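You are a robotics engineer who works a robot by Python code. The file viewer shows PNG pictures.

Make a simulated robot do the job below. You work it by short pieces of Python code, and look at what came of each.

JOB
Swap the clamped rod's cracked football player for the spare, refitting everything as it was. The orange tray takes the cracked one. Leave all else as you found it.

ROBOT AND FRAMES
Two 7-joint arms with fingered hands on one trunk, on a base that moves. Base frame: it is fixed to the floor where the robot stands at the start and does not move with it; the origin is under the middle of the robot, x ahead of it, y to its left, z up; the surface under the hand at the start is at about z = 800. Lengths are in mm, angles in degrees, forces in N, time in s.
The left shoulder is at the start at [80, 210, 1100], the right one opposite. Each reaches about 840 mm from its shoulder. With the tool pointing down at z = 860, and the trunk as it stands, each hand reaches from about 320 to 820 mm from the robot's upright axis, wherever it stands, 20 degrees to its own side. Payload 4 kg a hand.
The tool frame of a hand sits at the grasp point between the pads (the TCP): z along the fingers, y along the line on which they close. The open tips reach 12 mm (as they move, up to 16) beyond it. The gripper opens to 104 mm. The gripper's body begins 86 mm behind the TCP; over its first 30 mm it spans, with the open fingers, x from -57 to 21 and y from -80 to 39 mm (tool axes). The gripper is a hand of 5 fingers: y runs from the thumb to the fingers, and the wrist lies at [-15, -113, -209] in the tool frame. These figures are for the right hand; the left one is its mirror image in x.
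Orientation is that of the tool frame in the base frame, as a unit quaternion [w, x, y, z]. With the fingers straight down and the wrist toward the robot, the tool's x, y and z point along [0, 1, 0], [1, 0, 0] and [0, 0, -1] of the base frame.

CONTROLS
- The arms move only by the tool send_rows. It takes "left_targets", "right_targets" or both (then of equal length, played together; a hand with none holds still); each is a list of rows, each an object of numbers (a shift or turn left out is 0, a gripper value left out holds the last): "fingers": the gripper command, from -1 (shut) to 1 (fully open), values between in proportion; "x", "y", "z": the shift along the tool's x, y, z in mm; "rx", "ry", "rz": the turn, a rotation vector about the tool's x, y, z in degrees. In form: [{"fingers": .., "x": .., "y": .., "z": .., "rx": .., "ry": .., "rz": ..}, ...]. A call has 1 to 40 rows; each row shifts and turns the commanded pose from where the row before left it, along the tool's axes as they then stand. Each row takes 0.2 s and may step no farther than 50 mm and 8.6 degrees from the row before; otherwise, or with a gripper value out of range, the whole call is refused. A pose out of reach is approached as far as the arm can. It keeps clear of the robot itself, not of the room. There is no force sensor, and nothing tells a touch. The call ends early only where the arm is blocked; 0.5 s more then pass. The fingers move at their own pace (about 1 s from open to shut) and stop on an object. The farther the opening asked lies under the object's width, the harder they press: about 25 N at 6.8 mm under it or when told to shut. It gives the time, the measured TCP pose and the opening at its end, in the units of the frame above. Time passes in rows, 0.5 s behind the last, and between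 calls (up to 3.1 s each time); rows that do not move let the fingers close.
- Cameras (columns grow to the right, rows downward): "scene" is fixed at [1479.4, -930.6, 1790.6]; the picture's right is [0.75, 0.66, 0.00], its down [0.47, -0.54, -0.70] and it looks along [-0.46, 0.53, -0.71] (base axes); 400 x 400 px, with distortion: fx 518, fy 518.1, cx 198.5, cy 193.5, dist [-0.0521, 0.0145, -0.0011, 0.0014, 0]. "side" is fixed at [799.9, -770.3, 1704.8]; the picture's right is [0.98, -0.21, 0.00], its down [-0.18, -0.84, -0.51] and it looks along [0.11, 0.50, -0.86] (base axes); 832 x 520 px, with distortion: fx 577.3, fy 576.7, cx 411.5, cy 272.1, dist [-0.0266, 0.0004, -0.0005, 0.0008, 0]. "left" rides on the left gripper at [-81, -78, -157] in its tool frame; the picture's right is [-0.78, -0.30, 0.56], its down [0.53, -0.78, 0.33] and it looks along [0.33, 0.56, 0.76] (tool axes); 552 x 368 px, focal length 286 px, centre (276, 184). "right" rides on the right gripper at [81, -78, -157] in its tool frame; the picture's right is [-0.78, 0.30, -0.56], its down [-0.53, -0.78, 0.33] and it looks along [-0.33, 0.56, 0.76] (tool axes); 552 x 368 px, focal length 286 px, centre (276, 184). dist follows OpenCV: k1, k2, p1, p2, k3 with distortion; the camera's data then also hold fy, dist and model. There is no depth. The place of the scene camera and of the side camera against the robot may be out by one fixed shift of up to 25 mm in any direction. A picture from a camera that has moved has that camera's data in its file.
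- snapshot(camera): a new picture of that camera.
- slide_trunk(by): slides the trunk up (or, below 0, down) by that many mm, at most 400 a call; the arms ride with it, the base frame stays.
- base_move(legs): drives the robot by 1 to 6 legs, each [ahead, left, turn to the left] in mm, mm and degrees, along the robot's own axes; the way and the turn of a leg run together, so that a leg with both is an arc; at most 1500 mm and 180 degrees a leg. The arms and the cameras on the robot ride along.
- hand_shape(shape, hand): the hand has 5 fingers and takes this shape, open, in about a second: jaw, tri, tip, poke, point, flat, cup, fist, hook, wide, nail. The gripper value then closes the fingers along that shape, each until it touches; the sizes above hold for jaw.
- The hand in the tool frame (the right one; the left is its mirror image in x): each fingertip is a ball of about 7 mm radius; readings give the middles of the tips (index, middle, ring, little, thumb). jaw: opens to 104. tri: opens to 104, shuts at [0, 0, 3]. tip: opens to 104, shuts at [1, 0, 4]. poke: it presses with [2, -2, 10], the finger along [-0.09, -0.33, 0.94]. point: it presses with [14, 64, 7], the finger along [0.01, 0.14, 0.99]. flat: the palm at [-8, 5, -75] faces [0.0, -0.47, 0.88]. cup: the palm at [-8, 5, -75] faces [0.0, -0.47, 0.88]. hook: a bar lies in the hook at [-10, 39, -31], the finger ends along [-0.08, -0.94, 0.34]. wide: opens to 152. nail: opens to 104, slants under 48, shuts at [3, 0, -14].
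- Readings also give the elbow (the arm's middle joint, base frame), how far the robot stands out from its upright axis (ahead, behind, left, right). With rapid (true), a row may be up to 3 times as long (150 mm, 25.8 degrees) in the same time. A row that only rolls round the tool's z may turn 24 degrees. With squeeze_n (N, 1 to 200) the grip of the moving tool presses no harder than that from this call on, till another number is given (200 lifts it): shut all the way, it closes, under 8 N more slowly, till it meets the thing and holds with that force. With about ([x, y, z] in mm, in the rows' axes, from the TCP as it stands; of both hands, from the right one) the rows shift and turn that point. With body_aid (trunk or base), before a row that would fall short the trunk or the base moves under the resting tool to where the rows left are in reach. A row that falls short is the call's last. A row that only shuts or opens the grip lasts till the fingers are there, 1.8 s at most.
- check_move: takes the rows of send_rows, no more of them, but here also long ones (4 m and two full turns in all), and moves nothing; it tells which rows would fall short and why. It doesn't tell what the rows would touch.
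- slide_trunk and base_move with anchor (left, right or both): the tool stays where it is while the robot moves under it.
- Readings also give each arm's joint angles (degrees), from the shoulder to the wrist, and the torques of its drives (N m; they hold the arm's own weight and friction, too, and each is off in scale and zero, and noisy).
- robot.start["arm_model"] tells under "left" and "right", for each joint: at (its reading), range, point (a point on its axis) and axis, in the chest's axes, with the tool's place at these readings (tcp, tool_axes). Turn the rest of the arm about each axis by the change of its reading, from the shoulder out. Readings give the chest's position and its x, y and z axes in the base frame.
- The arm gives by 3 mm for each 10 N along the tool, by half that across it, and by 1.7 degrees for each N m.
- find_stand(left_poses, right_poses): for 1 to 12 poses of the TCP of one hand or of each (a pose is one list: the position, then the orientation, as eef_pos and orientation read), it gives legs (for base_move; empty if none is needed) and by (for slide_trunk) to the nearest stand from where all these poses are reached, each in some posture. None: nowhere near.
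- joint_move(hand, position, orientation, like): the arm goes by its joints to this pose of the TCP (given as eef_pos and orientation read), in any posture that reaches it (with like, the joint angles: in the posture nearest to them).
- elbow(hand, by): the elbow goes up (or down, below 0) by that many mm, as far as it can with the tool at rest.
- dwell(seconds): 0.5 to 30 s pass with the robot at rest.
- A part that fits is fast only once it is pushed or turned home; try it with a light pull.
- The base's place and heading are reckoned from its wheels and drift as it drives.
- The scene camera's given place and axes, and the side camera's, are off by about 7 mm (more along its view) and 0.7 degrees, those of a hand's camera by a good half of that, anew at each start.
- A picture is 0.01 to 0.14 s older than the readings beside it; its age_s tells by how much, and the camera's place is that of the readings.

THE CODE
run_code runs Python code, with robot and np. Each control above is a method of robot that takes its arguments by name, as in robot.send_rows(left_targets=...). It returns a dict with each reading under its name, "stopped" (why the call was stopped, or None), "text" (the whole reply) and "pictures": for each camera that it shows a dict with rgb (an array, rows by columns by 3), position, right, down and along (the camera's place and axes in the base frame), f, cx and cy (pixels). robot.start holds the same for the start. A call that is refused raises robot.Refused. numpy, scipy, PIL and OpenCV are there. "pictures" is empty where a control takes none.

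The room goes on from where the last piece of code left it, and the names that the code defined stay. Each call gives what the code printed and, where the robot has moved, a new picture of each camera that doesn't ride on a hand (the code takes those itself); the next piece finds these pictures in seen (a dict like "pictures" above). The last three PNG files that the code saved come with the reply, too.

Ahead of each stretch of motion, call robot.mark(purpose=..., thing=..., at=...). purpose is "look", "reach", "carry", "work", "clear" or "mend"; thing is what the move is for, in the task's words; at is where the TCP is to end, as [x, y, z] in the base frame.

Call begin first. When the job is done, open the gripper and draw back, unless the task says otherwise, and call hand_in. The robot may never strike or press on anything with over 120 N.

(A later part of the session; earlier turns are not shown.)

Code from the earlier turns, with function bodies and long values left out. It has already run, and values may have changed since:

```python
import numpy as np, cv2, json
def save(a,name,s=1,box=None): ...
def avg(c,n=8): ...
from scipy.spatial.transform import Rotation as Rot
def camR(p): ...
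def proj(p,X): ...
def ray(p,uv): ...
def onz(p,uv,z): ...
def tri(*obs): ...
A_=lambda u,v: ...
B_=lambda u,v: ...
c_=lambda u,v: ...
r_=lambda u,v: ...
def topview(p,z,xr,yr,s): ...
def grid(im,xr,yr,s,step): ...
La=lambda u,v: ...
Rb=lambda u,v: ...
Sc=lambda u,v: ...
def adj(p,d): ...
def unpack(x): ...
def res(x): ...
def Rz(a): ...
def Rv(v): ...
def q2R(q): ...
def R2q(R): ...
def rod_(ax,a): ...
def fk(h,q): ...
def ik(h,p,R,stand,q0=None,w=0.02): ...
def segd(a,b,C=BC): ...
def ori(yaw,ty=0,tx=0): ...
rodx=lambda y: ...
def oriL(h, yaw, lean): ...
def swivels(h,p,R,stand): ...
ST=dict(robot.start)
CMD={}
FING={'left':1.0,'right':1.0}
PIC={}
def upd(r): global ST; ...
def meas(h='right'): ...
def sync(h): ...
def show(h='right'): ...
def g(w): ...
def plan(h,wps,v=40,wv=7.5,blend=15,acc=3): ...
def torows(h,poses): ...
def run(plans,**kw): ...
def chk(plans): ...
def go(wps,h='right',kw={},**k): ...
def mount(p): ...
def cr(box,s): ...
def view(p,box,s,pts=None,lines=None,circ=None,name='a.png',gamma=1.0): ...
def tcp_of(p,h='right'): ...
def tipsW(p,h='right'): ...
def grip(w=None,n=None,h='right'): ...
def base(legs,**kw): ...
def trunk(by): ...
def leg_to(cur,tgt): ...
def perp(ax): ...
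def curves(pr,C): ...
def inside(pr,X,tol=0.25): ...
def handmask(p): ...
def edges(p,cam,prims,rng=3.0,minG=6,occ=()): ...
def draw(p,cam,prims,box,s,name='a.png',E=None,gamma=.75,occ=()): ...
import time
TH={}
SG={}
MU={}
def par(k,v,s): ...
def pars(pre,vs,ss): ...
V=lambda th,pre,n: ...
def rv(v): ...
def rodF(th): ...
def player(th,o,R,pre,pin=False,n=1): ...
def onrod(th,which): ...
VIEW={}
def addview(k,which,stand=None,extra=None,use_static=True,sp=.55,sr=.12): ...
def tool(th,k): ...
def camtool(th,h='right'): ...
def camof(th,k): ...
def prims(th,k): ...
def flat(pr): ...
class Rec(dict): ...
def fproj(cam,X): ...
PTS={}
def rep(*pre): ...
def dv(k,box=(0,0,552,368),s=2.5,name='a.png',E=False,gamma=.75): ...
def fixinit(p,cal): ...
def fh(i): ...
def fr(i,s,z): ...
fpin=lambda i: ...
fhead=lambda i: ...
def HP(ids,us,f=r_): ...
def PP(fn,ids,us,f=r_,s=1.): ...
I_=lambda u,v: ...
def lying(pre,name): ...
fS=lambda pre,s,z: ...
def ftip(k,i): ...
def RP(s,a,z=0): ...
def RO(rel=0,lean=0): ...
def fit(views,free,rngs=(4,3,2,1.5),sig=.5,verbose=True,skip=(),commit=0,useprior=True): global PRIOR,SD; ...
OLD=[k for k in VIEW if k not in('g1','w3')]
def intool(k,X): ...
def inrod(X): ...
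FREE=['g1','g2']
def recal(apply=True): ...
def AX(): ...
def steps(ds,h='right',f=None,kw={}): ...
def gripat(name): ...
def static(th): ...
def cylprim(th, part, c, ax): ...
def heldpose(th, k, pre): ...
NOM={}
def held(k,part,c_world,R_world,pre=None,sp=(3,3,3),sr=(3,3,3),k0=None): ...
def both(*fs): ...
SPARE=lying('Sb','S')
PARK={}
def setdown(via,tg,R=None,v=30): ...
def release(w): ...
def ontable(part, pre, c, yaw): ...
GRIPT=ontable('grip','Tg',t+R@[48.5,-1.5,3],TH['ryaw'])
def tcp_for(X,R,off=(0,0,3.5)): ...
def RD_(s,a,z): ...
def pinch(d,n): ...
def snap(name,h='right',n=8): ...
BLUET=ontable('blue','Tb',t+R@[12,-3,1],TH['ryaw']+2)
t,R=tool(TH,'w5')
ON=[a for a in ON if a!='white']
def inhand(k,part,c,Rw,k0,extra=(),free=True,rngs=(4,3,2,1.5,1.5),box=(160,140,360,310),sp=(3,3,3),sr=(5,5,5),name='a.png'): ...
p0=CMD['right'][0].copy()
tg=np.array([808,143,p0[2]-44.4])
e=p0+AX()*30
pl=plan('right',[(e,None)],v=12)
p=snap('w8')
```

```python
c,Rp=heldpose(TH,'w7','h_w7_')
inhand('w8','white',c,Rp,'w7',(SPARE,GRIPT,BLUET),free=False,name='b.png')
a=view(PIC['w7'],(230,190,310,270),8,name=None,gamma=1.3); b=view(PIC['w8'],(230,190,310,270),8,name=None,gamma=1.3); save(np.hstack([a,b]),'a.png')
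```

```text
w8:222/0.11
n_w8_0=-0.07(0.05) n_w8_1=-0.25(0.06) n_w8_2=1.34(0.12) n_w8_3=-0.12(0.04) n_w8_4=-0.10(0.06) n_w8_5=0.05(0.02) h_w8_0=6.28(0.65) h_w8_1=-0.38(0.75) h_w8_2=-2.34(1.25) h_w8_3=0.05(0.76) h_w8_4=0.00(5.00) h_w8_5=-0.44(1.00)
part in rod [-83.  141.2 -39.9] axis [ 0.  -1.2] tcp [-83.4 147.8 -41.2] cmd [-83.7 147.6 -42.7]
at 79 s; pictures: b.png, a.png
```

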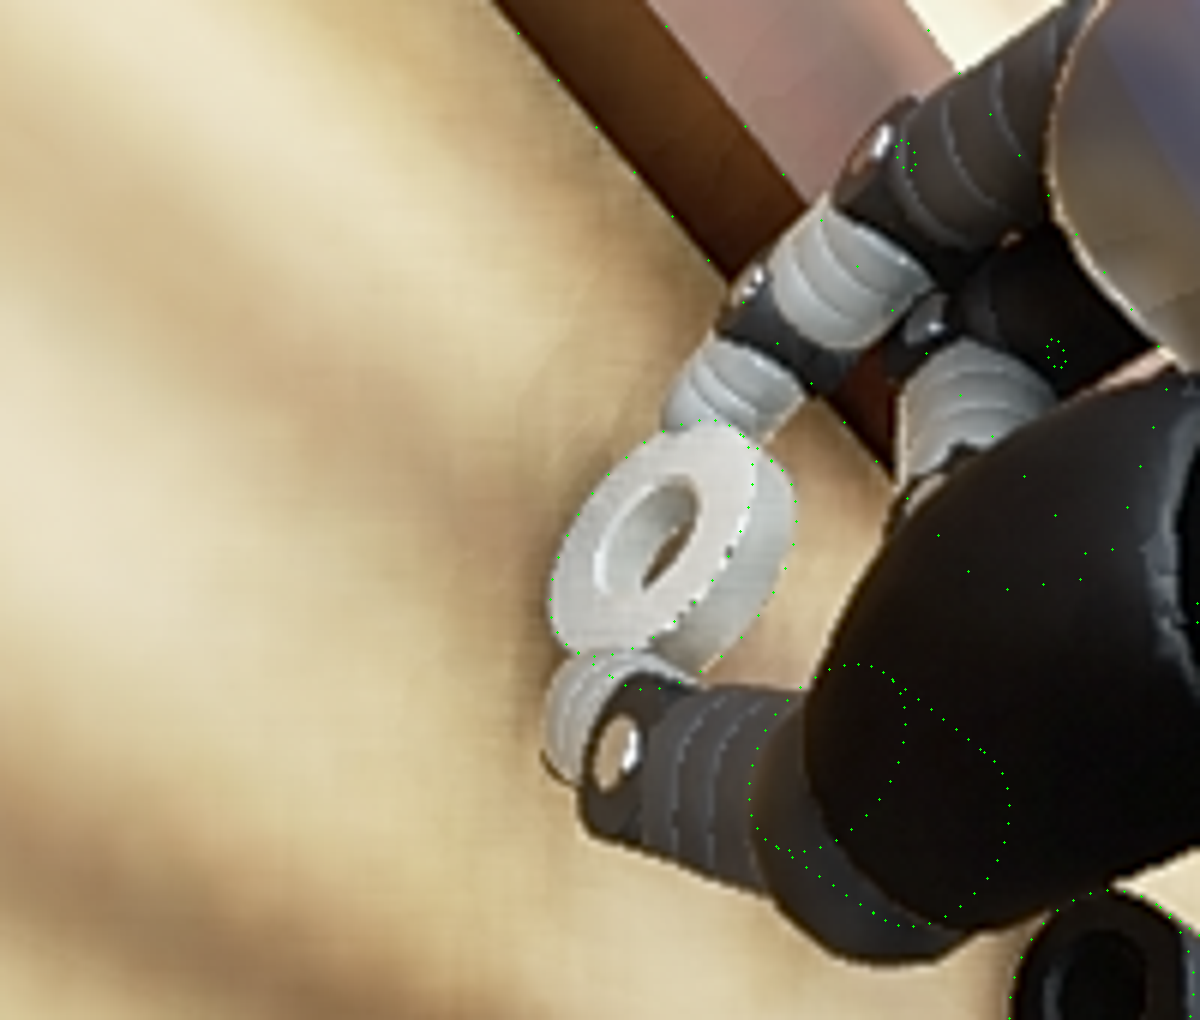

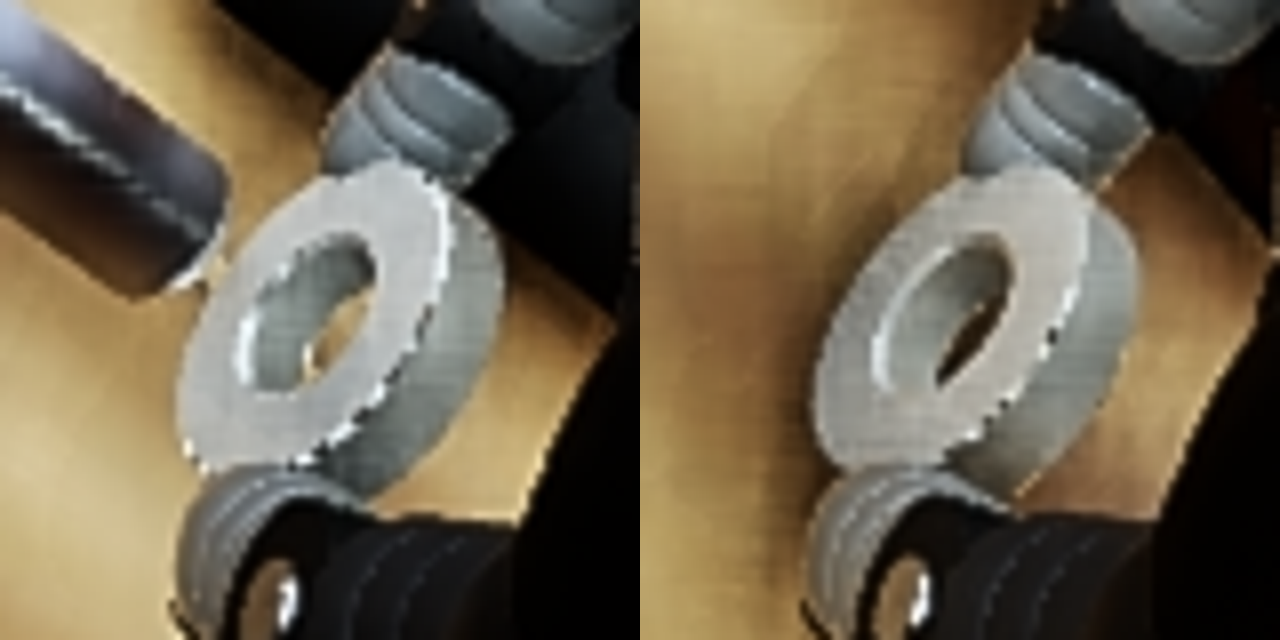

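```python
p,R=CMD['right']; p=p+[0,0,.8]
run({'right':[(p,R,g(26)),(p,R,g(29.5)),(p,R,g(33)),(p,R,g(37)),(p,R,g(42))]}); show()
PARK['white']=[CMD['right'][0].copy(),CMD['right'][1].copy()]
p=snap('w9'); view(p,(180,140,360,300),5,name='a.png',gamma=.7)
```

```text
t 80.8 right pos [808.7 142.  820.1] err [ 0.7 -1.   1.3] rot err [-0.03, 0.24, 0.14] w 43.1
   q [37.8, 63.5, -116.2, 96.2, 19.4, -77.2, 90.2] elbow [940.0, 412.9, 1124.4] chest [1303.9, 93.9, 1249.7]
   tips [[-0.1, 28.2, 4.3], [-9.0, -4.0, -47.1], [-25.4, -6.7, -57.3], [-37.0, -7.9, -62.0], [-0.2, -29.0, 2.4]] tq [-0.49, 10.02, 3.95, 2.8, -0.77, -0.27, 0.23]
at 81 s; pictures: scene, side, a.png
```

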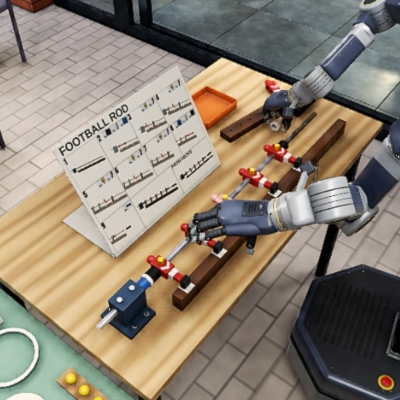

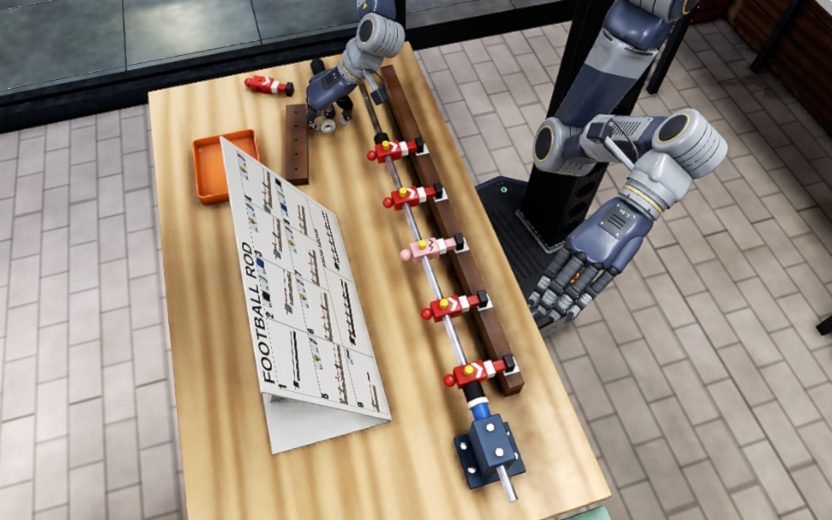

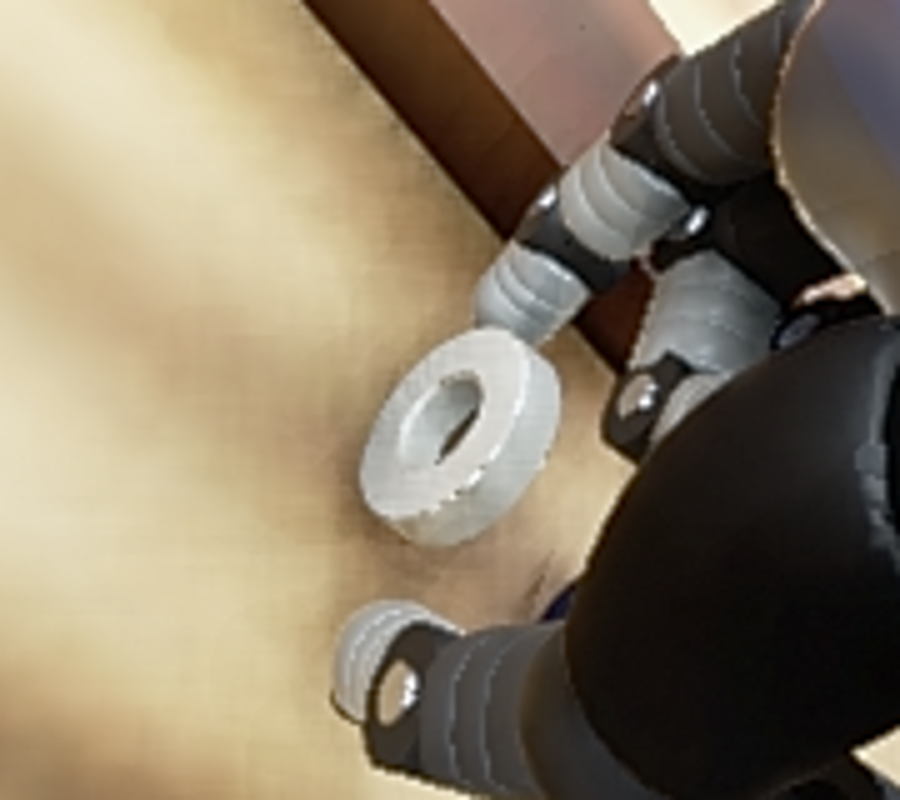

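```python
p=snap('w10'); print('change',np.abs(p['rgb']-PIC['w9']['rgb'])[200:260,245:295].mean())
addview('w10',ON); FREE.append('w10')
t,R=tool(TH,'w10'); WHT=ontable('white','Tw',t+R@[5,4,1],TH['ryaw']); VIEW['w10']['extra']=both(SPARE,GRIPT,BLUET,WHT)
fit(['w10'],['n_w10*','Tw*'],rngs=(5,4,3,2,1.5)); rep('Tw*','n_w10*'); dv('w10',(180,140,360,300),5)
print(intool('w10',[TH['Tw0'],TH['Tw1'],TH['tab']+TH['wr']+TH['Tw3']]))
```

```text
change 4.974458
w10:244/0.12
n_w10_0=-0.18(0.05) n_w10_1=-0.28(0.06) n_w10_2=0.68(0.11) n_w10_3=-0.10(0.04) n_w10_4=-0.04(0.06) n_w10_5=0.03(0.02) Tw0=803.15(0.38) Tw1=136.39(0.48) Tw2=2.02(0.61) Tw3=2.22(0.66)
[5.7 4.9 1.4]
at 81 s; pictures: a.png
```

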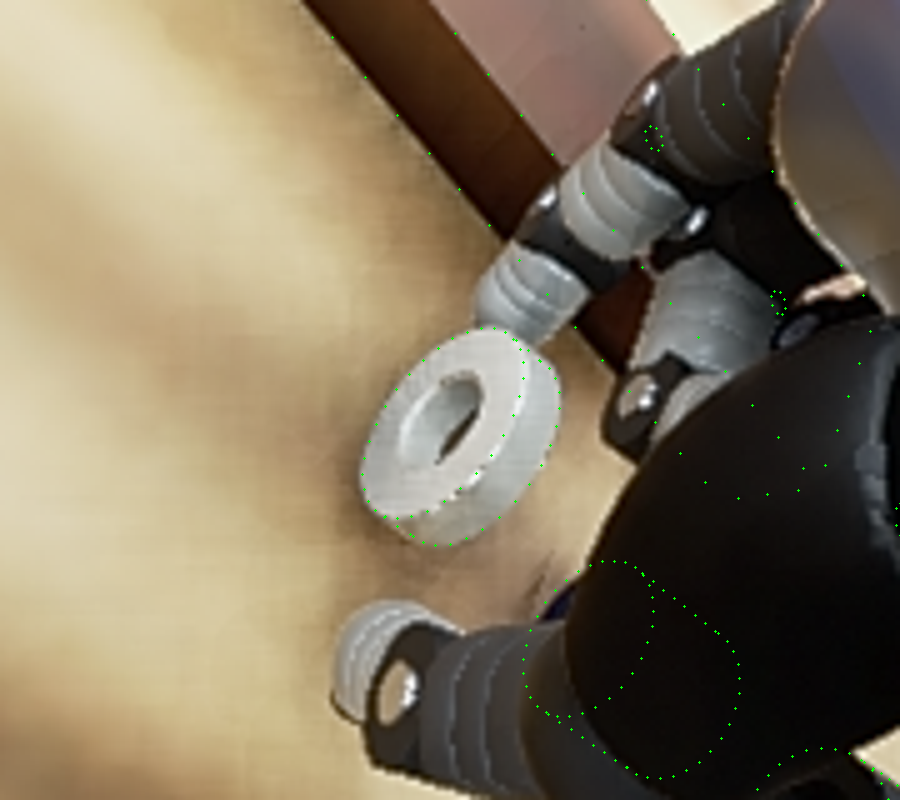

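```python
RR=RO(0,10); tg=tcp_for(RP(0,31.5,0),RR)+RD_(0.7,0,-1.6)
robot.mark(purpose='reach',thing='black bumper',at=tg.tolist())
p0,R_=CMD['right']; p1=p0+RD_(-3,0,0.5)
pl=[(p1,R_,g(50))]; sv=CMD['right']; CMD['right']=[p1,R_]; FING['right']=g(50)
pl+=plan('right',[(p1+[0,0,30],None,50),(p0+[4,-10,80],None,46),(tg+[0,6,46],RR,44),(tg+[0,2,15],RR,44),(tg,RR,44)],v=35); CMD['right']=sv
run({'right':pl}); show()
p=snap('k1'); addview('k1',ON,None,both(SPARE,GRIPT,BLUET,WHT)); FREE.append('k1')
fit(['k1'],['n_k1*'],rngs=(3,2,1.5)); t,R=tool(TH,'k1'); print('pinch in rod',inrod(t+R@[0,0,3.5])); rep('n_k1*')
dv('k1',(100,100,380,320),4.5)
```

```text
t 83.5 right pos [895.9  27.1 862.3] err [-0.  -1.8 -0.3] rot err [0.14, 0.1, -0.04] w 44.6
   q [11.8, 60.6, -104.9, 97.7, 24.4, -98.9, 100.7] elbow [914.6, 292.4, 1108.0] chest [1304.3, 93.0, 1249.8]
   tips [[0.3, 30.4, 4.2], [-9.0, -4.0, -47.1], [-25.3, -7.0, -55.9], [-37.0, -7.9, -62.0], [0.2, -29.8, 3.0]] tq [-0.81, 9.48, 3.63, 2.51, -0.81, -0.29, 0.16]
k1:366/0.26
pinch in rod [ 0.7 30.7 -1.6]
n_k1_0=0.36(0.04) n_k1_1=0.01(0.03) n_k1_2=0.04(0.08) n_k1_3=-0.02(0.05) n_k1_4=0.04(0.04) n_k1_5=0.00(0.02)
at 83 s; pictures: scene, side, a.png
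```

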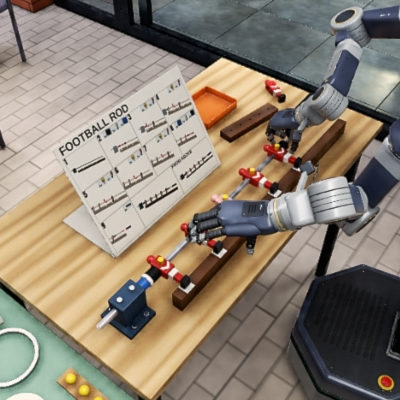

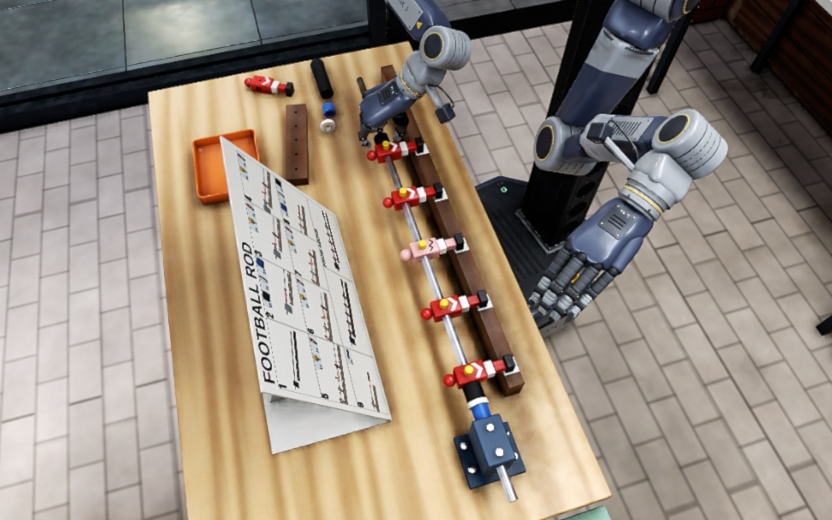

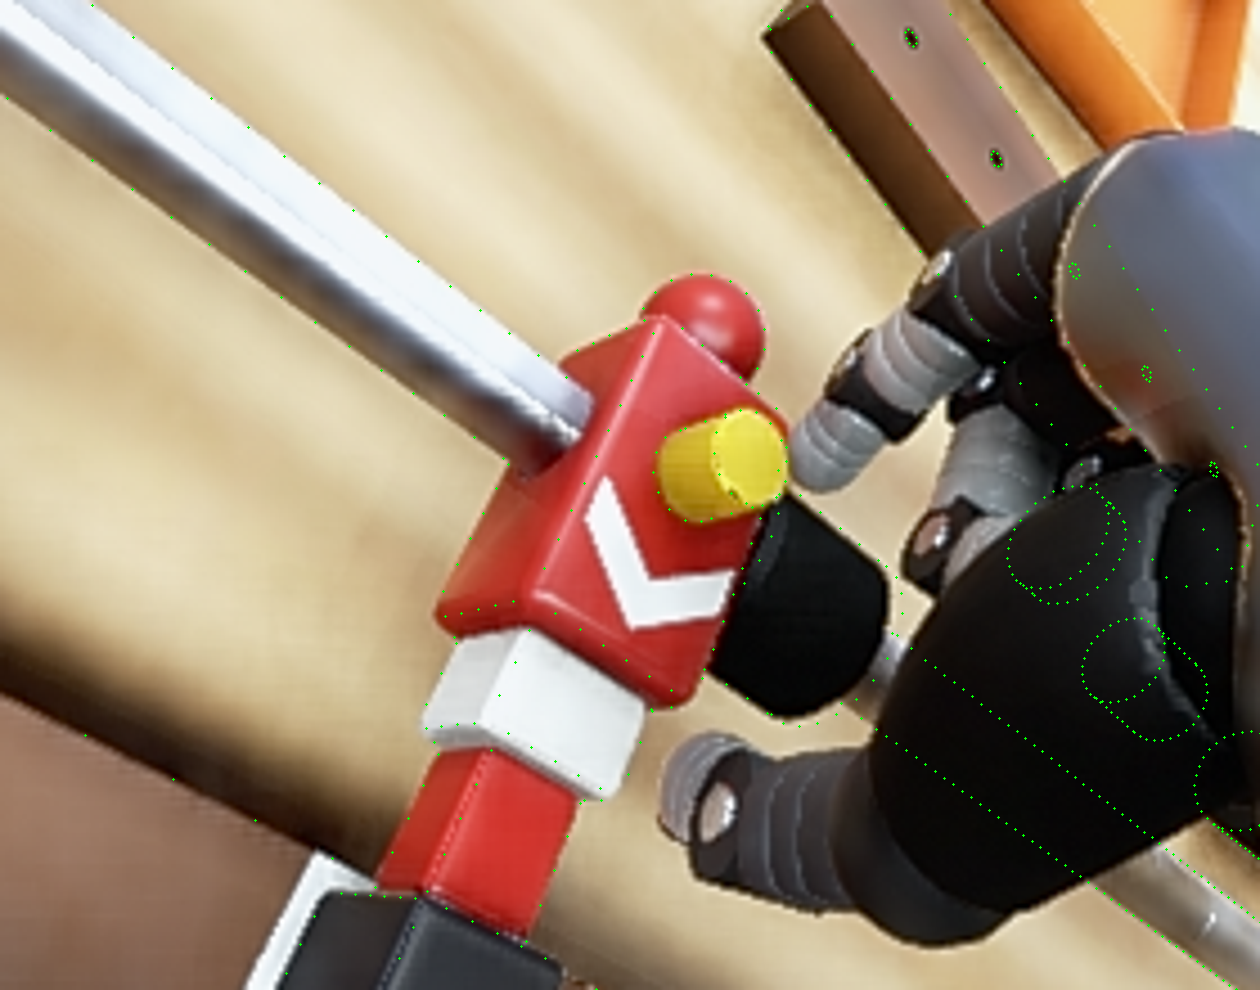

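```python
pinch(RD_(0.3,0,0.8),12)
p=snap('k2'); p['free']=False; addview('k2',ON,None,None,sp=.8,sr=.2)
fit(['k2'],['n_k2*'],rngs=(3,2,1.5)); t,R=tool(TH,'k2'); print('pinch in rod',inrod(t+R@[0,0,3.5]),'cmd',inrod(tcp_for(CMD['right'][0],-CMD['right'][1])))
view(p,(180,140,360,300),5,name='b.png',gamma=.6)
if 20<ST['right_gripper_width']<30:
    e=CMD['right'][0]+AX()*215
    robot.mark(purpose='work',thing='black bumper: slide it off the rod',at=e.tolist())
    go([(e,None)],v=20)
    ON=[a for a in ON if a!='black']
    inhand('k3','black',RP(0,TH['k0']),rodF(TH)[1],'k2',(SPARE,GRIPT,BLUET,WHT))
```

```text
t 85.5 right pos [896.4  27.7 864.2] err [ 0.2 -1.2  0.8] rot err [-0.02, 0.09, 0.05] w 20.1
   q [11.9, 60.7, -104.8, 97.9, 24.4, -99.1, 100.7] elbow [914.6, 292.4, 1108.0] chest [1304.1, 93.1, 1249.8]
   tips [[0.0, 17.9, 4.2], [-8.7, -4.1, -52.5], [-24.6, -7.2, -59.9], [-35.9, -7.3, -66.0], [0.1, -20.0, 2.8]] tq [-0.9, 9.41, 3.46, 3.43, -0.45, -0.3, 0.21]
k2:348/0.23
pinch in rod [ 0.8 30.9 -0.3] cmd [ 1.  31.5 -0.8]
t 88.6 right pos [889.9 242.8 864.5] err [ 0.2 -1.   1.1] rot err [0.07, 0.01, 0.04] w 19.5
   q [58.6, 76.8, -133.3, 122.8, 13.7, -77.4, 99.9] elbow [979.2, 501.7, 1194.3] chest [1303.7, 94.3, 1249.2]
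   tips [[-0.1, 18.0, 4.8], [-7.7, -3.0, -59.3], [-25.4, -4.1, -65.3], [-37.2, -5.1, -69.9], [0.1, -20.0, 2.8]] tq [-0.75, 8.94, 2.99, 3.3, -0.69, -0.32, 0.23]
k3:524/0.18
n_k3_0=0.52(0.05) n_k3_1=-0.37(0.10) n_k3_2=0.78(0.10) n_k3_3=0.05(0.05) n_k3_4=0.02(0.03) n_k3_5=-0.06(0.02) h_k3_0=10.22(0.46) h_k3_1=5.25(0.42) h_k3_2=12.45(0.90) h_k3_3=0.87(1.30) h_k3_4=-0.01(5.00) h_k3_5=3.90(0.94)
part in rod [ -3.6 237.3  -9.7] axis [-3.8  0.9] tcp [  1.7 245.2   4.3] cmd [  1.  245.9   2.6]
at 89 s; pictures: scene, side, b.png, a.png
```

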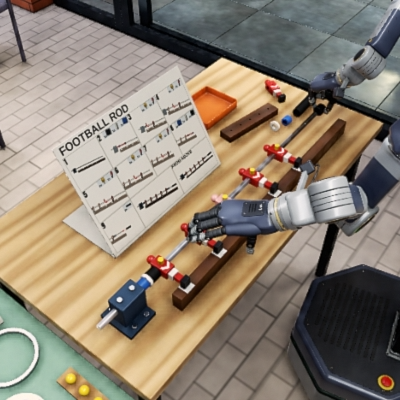

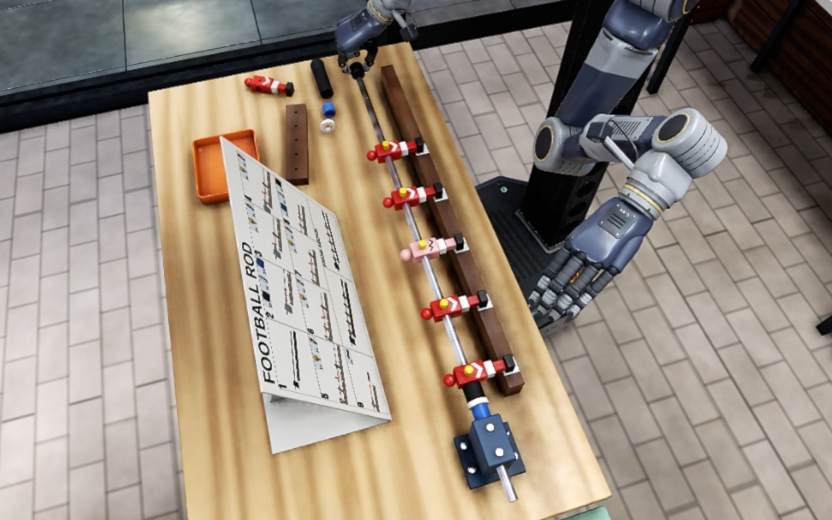

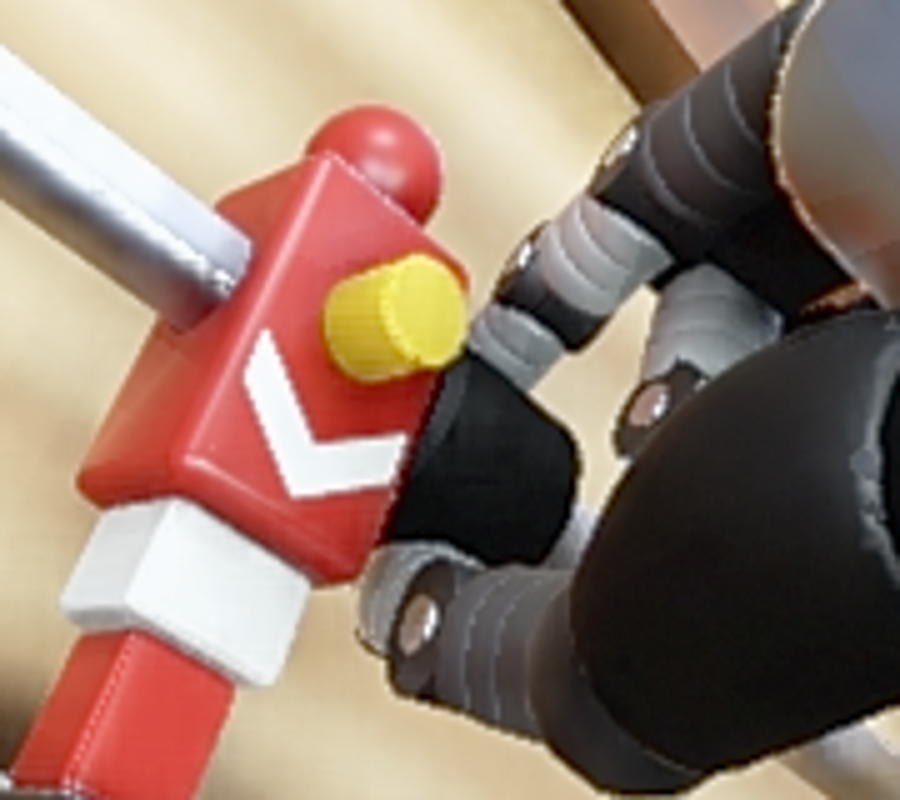

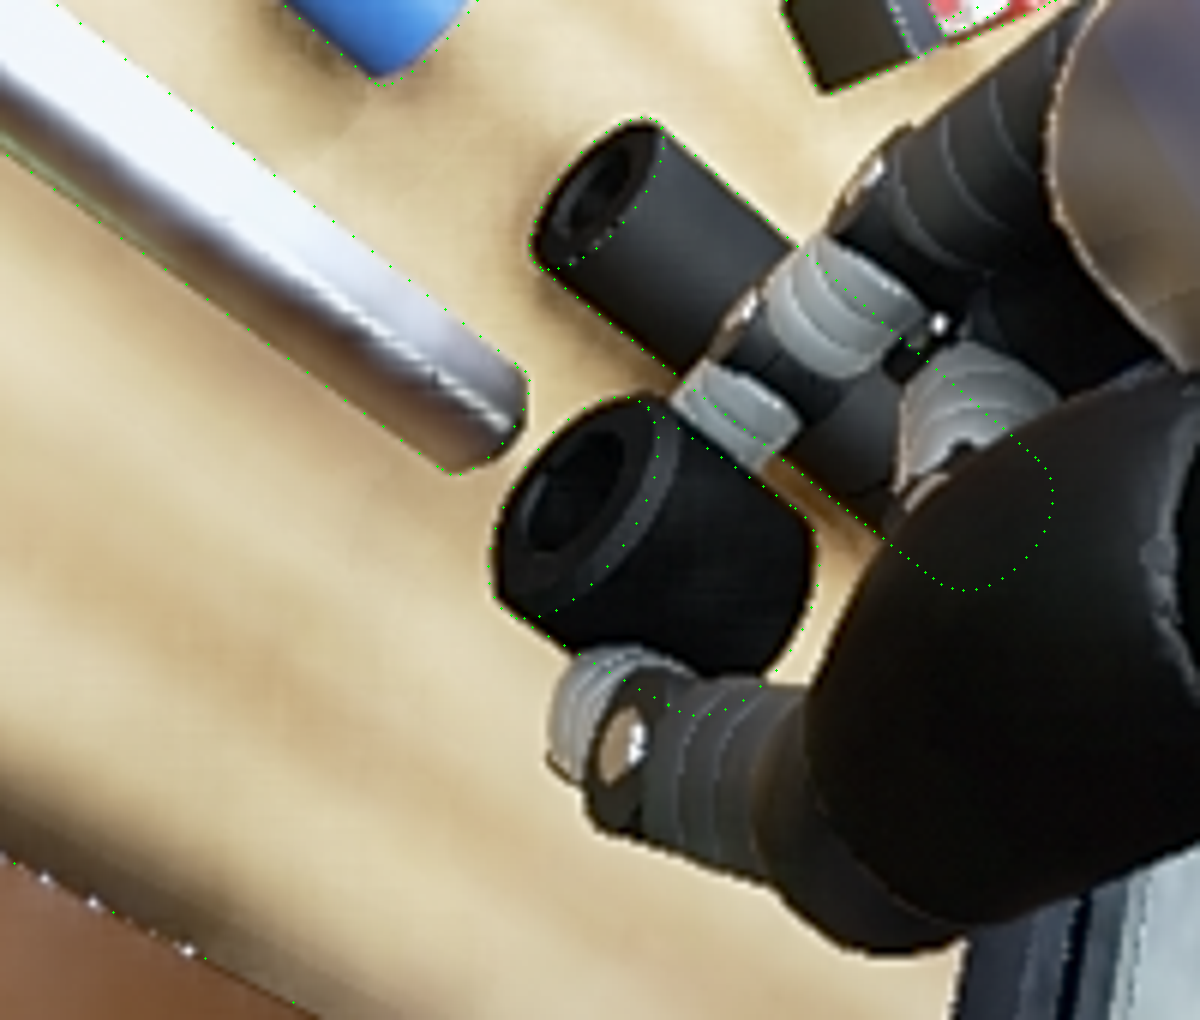

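```python
p0=CMD['right'][0].copy(); tg=np.array([806,92,p0[2]-45.3])
robot.mark(purpose='carry',thing='black bumper',at=tg.tolist())
setdown([([838,p0[1]+2,p0[2]+5],None),([810,195,p0[2]+8],None),(tg+[1,2,45],None)],tg,v=35)
p=snap('k4'); p['free']=False; PARK['black']=[CMD['right'][0].copy(),CMD['right'][1].copy()]
p,R=CMD['right']; run({'right':[(p,R,g(20)),(p,R,g(26)),(p,R,g(31)),(p,R,g(36)),(p,R,g(42))]}); show()
p=snap('k5')
a=view(PIC['k4'],(200,160,340,290),5,name=None,gamma=.6); b=view(PIC['k5'],(200,160,340,290),5,name=None,gamma=.6); save(np.hstack([a,b]),'a.png')
```

```text
t 91.1 right pos [806.   90.1 818.9] err [ 0.  -1.9  0.8] rot err [-0.02, 0.09, 0.05] w 19.6
   q [24.3, 67.4, -116.1, 89.6, 26.5, -77.5, 97.0] elbow [906.5, 352.6, 1142.8] chest [1301.9, 93.2, 1250.4]
   tips [[-0.1, 18.0, 4.8], [-7.7, -3.0, -59.3], [-25.4, -4.1, -65.3], [-37.2, -5.1, -69.9], [-0.7, -20.1, 3.3]] tq [-0.41, 10.37, 3.84, 2.44, -0.61, -0.27, 0.29]
t 93.0 right pos [806.   90.1 818.6] err [ 0.  -1.9  0.5] rot err [-0.02, 0.09, 0.05] w 41.1
   q [24.3, 67.4, -116.1, 89.6, 26.5, -77.4, 97.0] elbow [906.5, 352.6, 1142.8] chest [1301.9, 93.2, 1250.3]
   tips [[0.3, 27.4, 4.4], [-8.2, -4.1, -48.4], [-25.0, -7.5, -56.5], [-36.5, -8.3, -61.9], [-0.2, -28.9, 3.4]] tq [-0.46, 11.11, 3.65, 2.47, -0.79, -0.32, 0.25]
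at 93 s; pictures: scene, side, a.png
```

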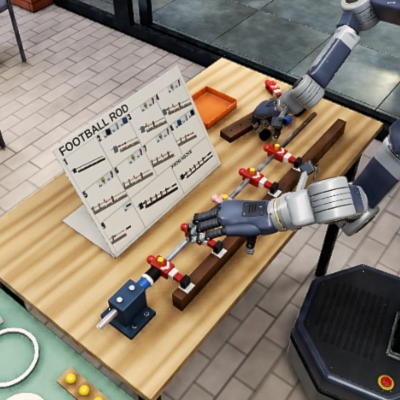

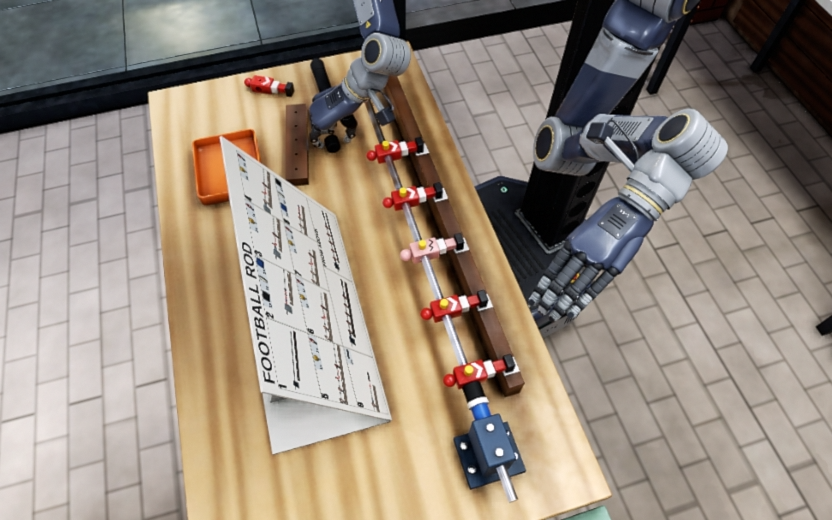

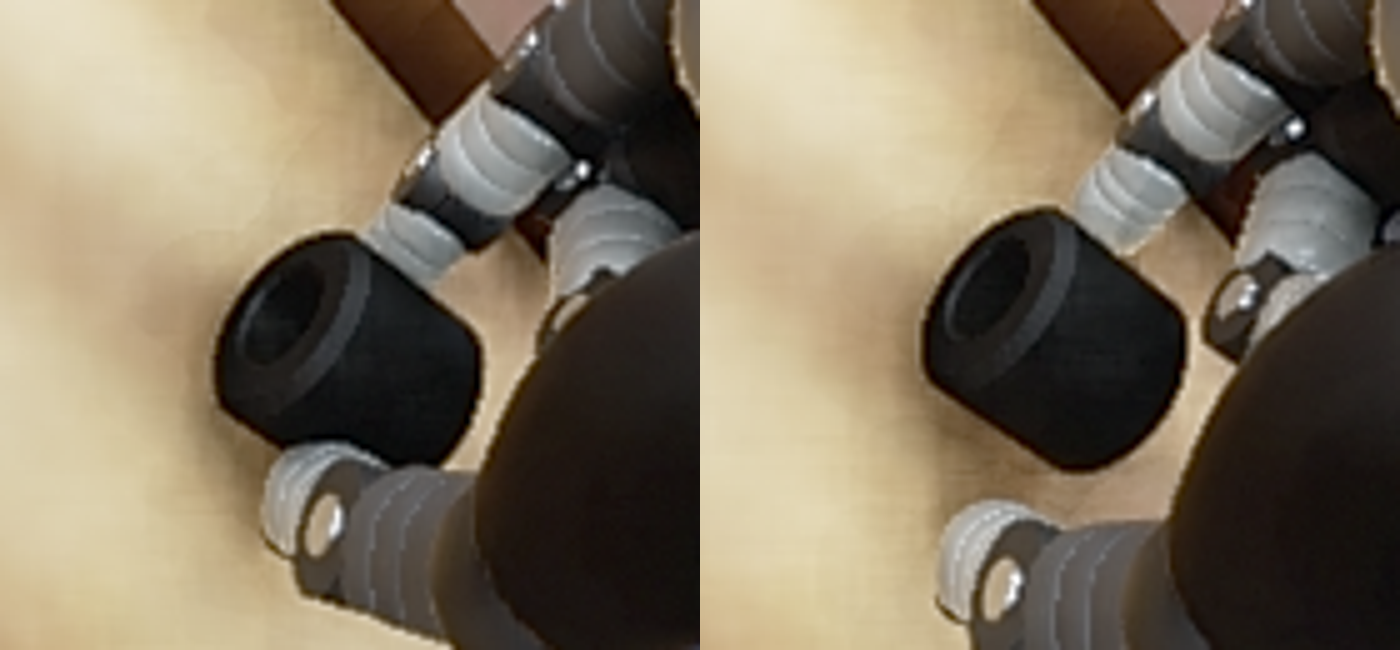

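```python
for k,v,s in [('cs0',8.1,1),('cs1',16.7,1),('cw',6.4,1),('ca',11.7,1),('phr',2.6,.5),('rhr',7.6,.5),('mw',15,2),('mz',.4,.4),('hrad',2.3,.5),('lz0',0,1),('sz0',0,1),('hz',0,1),
   ('c_blue',.5,.3),('c_white',.5,.3),('c_black',2,.5),('c_grip',.6,.4),('i_blue',7.7,.5),('i_white',7.7,.5),('i_black',7.9,.5),('i_grip',7.7,.5),('pz0',12.8,.5),('w0',43.5,1),('b0',51.7,1)]: par(k,v,s)
def player(th,o,R,pre,pin=False,n=1):
    L=lambda *v:o+R@np.array(v,float); P_={}
    bx=lambda s0,s1,a,z0,z1,rr,N:('box',L((s0+s1)/2,0,(z0+z1)/2),R,np.array([(s1-s0)/2,a,(z1-z0)/2]),rr,[int(x*n) for x in N])
    P_[pre+'t']=bx(th['ts0'],th['ts1'],th['ta'],-th['tz'],th['tz'],2.,(10,6,5))
    P_[pre+'h']=('sph',L(th['hs'],0,th['hz']),th['hr'],int(20*n))
    P_[pre+'s']=bx(th['ts1']-2,th['ss1'],th['sa'],th['sz0']-th['sz'],th['sz0']+th['sz'],1.,(3,5,4))
    P_[pre+'l']=bx(th['ss1']-2,th['ls1']+2,th['la'],th['lz0']-th['lz'],th['lz0']+th['lz'],1.,(5,1,1))
    P_[pre+'f']=bx(th['ls1'],th['fs1'],th['fa'],th['fz0'],th['fz1'],1.2,(3,5,6))
    z=th['tz']+.15
    if pre not in('P3','X'):
        for j,sg in enumerate((1,-1)):
            for i,o_ in enumerate((0,th['cw'])): P_[pre+'c%d%d'%(j,i)]=('seg',L(th['cs0']+o_+.6,sg*(th['ca']-.8),z),L(th['cs1']+o_-.6,sg*.8,z),int(5*n))
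            P_[pre+'e%d'%j]=('seg',L(th['cs0']+1,sg*th['ca'],z),L(th['cs0']+th['cw']-1,sg*th['ca'],z),int(2*n))
    if pin: P_[pre+'p']=('cyl',L(0,0,th['pz0']),L(0,0,th['pz']),th['pr'],int(20*n),4)
    else: P_[pre+'o']=('circ',L(0,0,z),R[:,2],th['phr'],int(8*n))
    if pre[0]!='P':
        for j,sg in enumerate((1,-1)): P_[pre+'r%d'%j]=('circ',L(0,sg*(th['ta']+.05),0),R[:,1],th['rhr'],int(12*n))
    return P_
DIM={'grip':lambda th:(th['g2']-th['g0'],th['gr']),'blue':lambda th:(th['b1']-th['b0'],th['br']),'white':lambda th:(th['w1']-th['w0'],th['wr']),'black':lambda th:(th['k1']-th['k0'],th['kr'])}
def ring(th,part,c,ax,nm,hole=True):
    L,r=DIM[part](th); ch=th['c_'+part]; ch=max(ch,.05)
    P_={nm:('cyl',c+ax*ch,c+ax*(L-ch),r,32,max(3,int(L/2.5)))}
    if part=='black': P_[nm+'c']=('cyl',c,c+ax*L,r-ch,28,1)
    if hole: P_[nm+'i']=('circ',c-ax*.02,ax,th['i_'+part],18)
    return P_
def onrod(th,which):
    O,R=rodF(th); L=lambda *v:O+R@np.array(v,float); P_={}
    for i in range(1,6):
        if 'P%d'%i in which: P_.update(player(th,L(0,(i-5)*th['pitch']+th.get('da%d'%i,0),0),R@rv([0,th['prol']+th.get('dr%d'%i,0),0]),'P%d'%i,'pin%d'%i in which))
    for part,a0 in(('black','k0'),('white','w0'),('blue','b0'),('grip','g0')):
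        if part in which: P_.update(ring(th,part,L(0,th[a0],0),R[:,1],part,False))
    return P_
_static1=static
def static(th):
    P_=_static1(th); O,R=rodF(th); L=lambda *v:O+R@np.array(v,float)
    for i in range(1,6):
        for j,sg in enumerate((1,-1)):
            a=(i-5)*th['pitch']+sg*th['mw']; P_['mk%d%d'%(i,j)]=('seg',L(th['rs0']+1,a,th['rz']+th['mz']),L(th['rs1']-1,a,th['rz']+th['mz']),8)
    return P_
def held(k,part,c_world,R_world,pre=None,sp=(3,3,3),sr=(3,3,3),k0=None):
    pre=pre or 'h_'+k+'_'; t,R=tool(TH,k0 or k); NOM[pre]=R.T@R_world; pars(pre,list(R.T@(c_world-t))+[0,0,0],list(sp)+list(sr))
    def f(th,k):
        c,Rp=heldpose(th,k,pre)
        if part in('player','cracked'): return player(th,c,Rp,'H' if part=='player' else 'X',n=2)
        if part=='pin': return pinprims(th,c,Rp[:,2],'H')
        return ring(th,part,c,Rp[:,1],'H')
    return f
def ontable(part,pre,c=None,yaw=None):
    if c is not None: pars(pre,[c[0],c[1],yaw,-.5],[5,5,5,.25])
    def f(th,k):
        x=V(th,pre,4); return ring(th,part,np.array([x[0],x[1],th['tab']+DIM[part](th)[1]+x[3]]),rv([0,0,x[2]])[:,1],'T'+part)
    return f
def sliding(part,name,a0):
    par(name,a0,3)
    def f(th,k):
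        O,R=rodF(th); return ring(th,part,O+R@[0,th[name],0],R[:,1],'H',False)
    return f
GRIPT=ontable('grip','Tg');BLUET=ontable('blue','Tb');WHT=ontable('white','Tw')
for pre in('Tg','Tb','Tw'): MU[pre+'3']=-.5;SG[pre+'3']=.25; TH[pre+'3']=-.5
p=snap('k6'); addview('k6',ON); FREE.append('k6'); t,R=tool(TH,'k6'); BLKT=ontable('black','Tk',t+R@[16,5,1],TH['ryaw']+3)
VIEW['k6']['extra']=both(SPARE,GRIPT,BLUET,WHT,BLKT)
fit(['k6'],['n_k6*','Tk*'],rngs=(5,4,3,2,1.5))
VIEW['g5']['extra']=SPARE; VIEW['g8']['extra']=both(SPARE,GRIPT); VIEW['b1']['extra']=both(SPARE,GRIPT); VIEW['b2']['extra']=both(SPARE,GRIPT)
VIEW['b7']['extra']=both(SPARE,GRIPT,BLUET); VIEW['w4']['extra']=None; VIEW['k1']['extra']=None
VIEW['w6']['extra']=both(SPARE,BLUET,sliding('white','h_w6a',203.5)); VIEW['w10']['extra']=both(GRIPT,WHT)
VIEW['b4']['extra']=both(SPARE,GRIPT); VIEW['w7']['extra']=both(SPARE,GRIPT,BLUET); VIEW['k3']['extra']=both(SPARE,GRIPT,BLUET,WHT)
for k in('b4','w7','k3'): PIC[k]['mask'][195:262,238:298]=1
for k in list(TH):
    if k.startswith('h_') and k!='h_w6a': del TH[k]
recal()
# index fingertip seen in the close views
for k,u in(('b2',(829,447)),('k1',(830,446)),('w4',(829,442))):
    PTS[k]=[((lambda k:lambda th:tool(th,k)[0]+tool(th,k)[1]@np.array([0.2,29.4,4.2]))(k),np.array(cr((100,100),4.5)(*u)),1.5)]
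PRIOR=None; t0=time.time()
fit(OLD+['w3','g1','g2','g5','g8','b1','b2','b4','b7','w4','w6','w7','w10','k1','k3','k6','L4'],'all',rngs=(2,1.5,1.3)); print(time.time()-t0)
print(' '.join('%s=%.2f(%.2f)'%(k,TH[k],SD[k]) for k in SD if k[:2] not in('n_','cS','cC') and k[0]!='D'))
for k in FREE:
    if 'n_%s_0'%k in SD: print(k,'true-cmd',np.round(tool(TH,k)[0]-PIC[k]['cmd'][0],2),np.round(np.degrees(Rot.from_matrix(tool(TH,k)[1]@PIC[k]['cmd'][1].T).as_rotvec()),2).tolist())
dv('b2',(80,100,320,330),5,E=True); dv('k6',(200,160,340,290),6,name='b.png',gamma=.55,E=True); dv('L4',(300,130,552,300),5,name='c.png')
```

```text
k6:304/0.22
cmd offset [-0.13, -0.37, 0.82, -0.0, 0.13, 0.0] rms 0.84
L0:649/0.31 sp5:497/0.23 sp7:1392/0.27 w1:587/0.20 w2:285/0.22 L2:824/0.25 L3:234/0.22 S0:1616/0.20 C0:1568/0.17 R0:212/0.19 sp1b:189/0.29 sp2:163/0.24 sp6:146/0.25 w3:779/0.17 g1:463/0.14 g2:403/0.15 g5:364/0.12 g8:296/0.19 b1:580/0.22 b2:486/0.26 b4:395/0.10 b7:265/0.14 w4:478/0.25 w6:371/0.10 w7:445/0.09 w10:276/0.10 k1:467/0.28 k3:569/0.14 k6:302/0.14 L4:426/0.24
65.31170320510864
O0=896.26(0.49) O1=-2.43(0.03) O2=859.86(0.62) ryaw=1.62(0.06) rpit=0.00(0.02) pitch=119.94(0.05) rr=6.96(0.01) ts0=-19.58(0.04) ts1=27.63(0.06) ta=14.55(0.02) tz=12.83(0.04) hs=-29.30(0.05) hr=10.11(0.02) ss1=41.70(0.08) sa=10.75(0.06) sz=9.03(0.13) ls1=61.57(0.05) la=7.45(0.08) lz=6.79(0.18) fs1=74.75(0.06) fa=10.47(0.04) fz0=-12.06(0.11) fz1=12.33(0.09) pr=6.48(0.02) pz=25.36(0.06) k0=14.86(0.07) k1=43.14(0.07) kr=14.69(0.03) w1=51.72(0.12) wr=15.37(0.04) b1=73.38(0.07) br=12.70(0.03) g0=149.51(0.22) g1=218.00(3.00) g2=255.39(0.29) gr=14.72(0.02) bl=104.91(0.06) bw=22.11(0.03) bh=21.75(0.05) bp=39.99(0.02) rs0=58.09(0.04) rs1=85.00(0.05) rz=-13.72(0.09) ra1=259.27(0.18) tab=800.18(0.63) prol=-0.15(0.06) B0=730.18(0.49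) B1=113.46(0.19) B2=-8.78(0.07) mR0=3.22(0.21) mR1=-6.03(0.48) mR2=-4.32(0.63) mR3=-0.33(0.04) mR4=-0.19(0.03) mR5=0.15(0.06) mL0=6.75(0.56) mL1=1.81(0.76) mL2=6.69(0.79) mL3=0.17(0.08) mL4=0.10(0.07) mL5=0.24(0.09) fR=-0.00(0.00) fL=0.00(0.00) Sa0=512.66(1.61) Sa1=-396.07(1.08) Sa2=-82.56(0.20) Sb0=680.52(0.55) Sb1=309.27(0.27) Sb2=-28.58(0.08) rend=216.67(0.16) Tg0=818.60(0.51) Tg1=237.91(0.24) Tg2=2.94(0.10) Tg3=-0.23(0.14) Tb0=813.67(0.50) Tb1=179.96(0.16) Tb2=0.49(0.26) Tb3=-0.56(0.15) Tw0=802.32(0.50) Tw1=137.08(0.17) Tw2=0.37(0.31) Tw3=-0.43(0.17) cs0=7.37(0.08) cs1=16.27(0.07) cw=7.48(0.06) ca=12.24(0.05) phr=2.55(0.06) rhr=7.05(0.11) mw=13.41(0.06) mz=0.01(0.14) hrad=2.41(0.03) lz0=-0.38(0.12) sz0=-0.02(0.12) hz=-0.08(0.07) c_blue=0.50(0.30) c_white=0.17(0.11) c_black=1.90(0.05) c_grip=0.93(0.19) i_blue=7.24(0.10) i_white=7.58(0.19) i_black=8.01(0.37) i_grip=8.35(0.25) pz0=13.79(0.09) w0=43.10(0.12) b0=52.11(0.07) Tk0=802.59(0.52) Tk1=75.88(0.22) Tk2=2.98(0.52) Tk3=-0.64(0.23) h_w6a=202.70(0.25)
g1 true-cmd [-0.5 -0.6 -0.3] [0.01, -0.1, -0.02]
g2 true-cmd [-0.3 -0.  -0.7] [0.01, -0.17, -0.08]
g5 true-cmd [-0.7  0.7 -0.4] [-0.03, -0.09, -0.02]
g8 true-cmd [ 0.5  1.  -0.1] [-0.01, -0.05, -0.06]
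b1 true-cmd [ 1.1 -0.3  0. ] [0.04, 0.02, -0.07]
b2 true-cmd [-0.7  0.5  0.9] [0.04, 0.0, 0.04]
b4 true-cmd [0.4 0.3 0.7] [0.0, 0.09, -0.02]
b7 true-cmd [0.6 0.1 0.1] [-0.07, -0.0, 0.07]
w4 true-cmd [-0.  -0.9  0.7] [0.01, 0.06, -0.02]
w7 true-cmd [-0.3  0.6 -0.3] [-0.09, 0.11, 0.06]
w10 true-cmd [-0.1 -0.8  1. ] [-0.02, 0.05, 0.04]
k1 true-cmd [-0.3 -0.6 -0.7] [0.07, 0.01, -0.04]
k3 true-cmd [ 0.8 -0.1  0.6] [-0.04, 0.02, 0.01]
k6 true-cmd [-0.1 -0.3 -0.4] [0.04, 0.11, 0.04]
at 93 s; pictures: a.png, b.png, c.png
```

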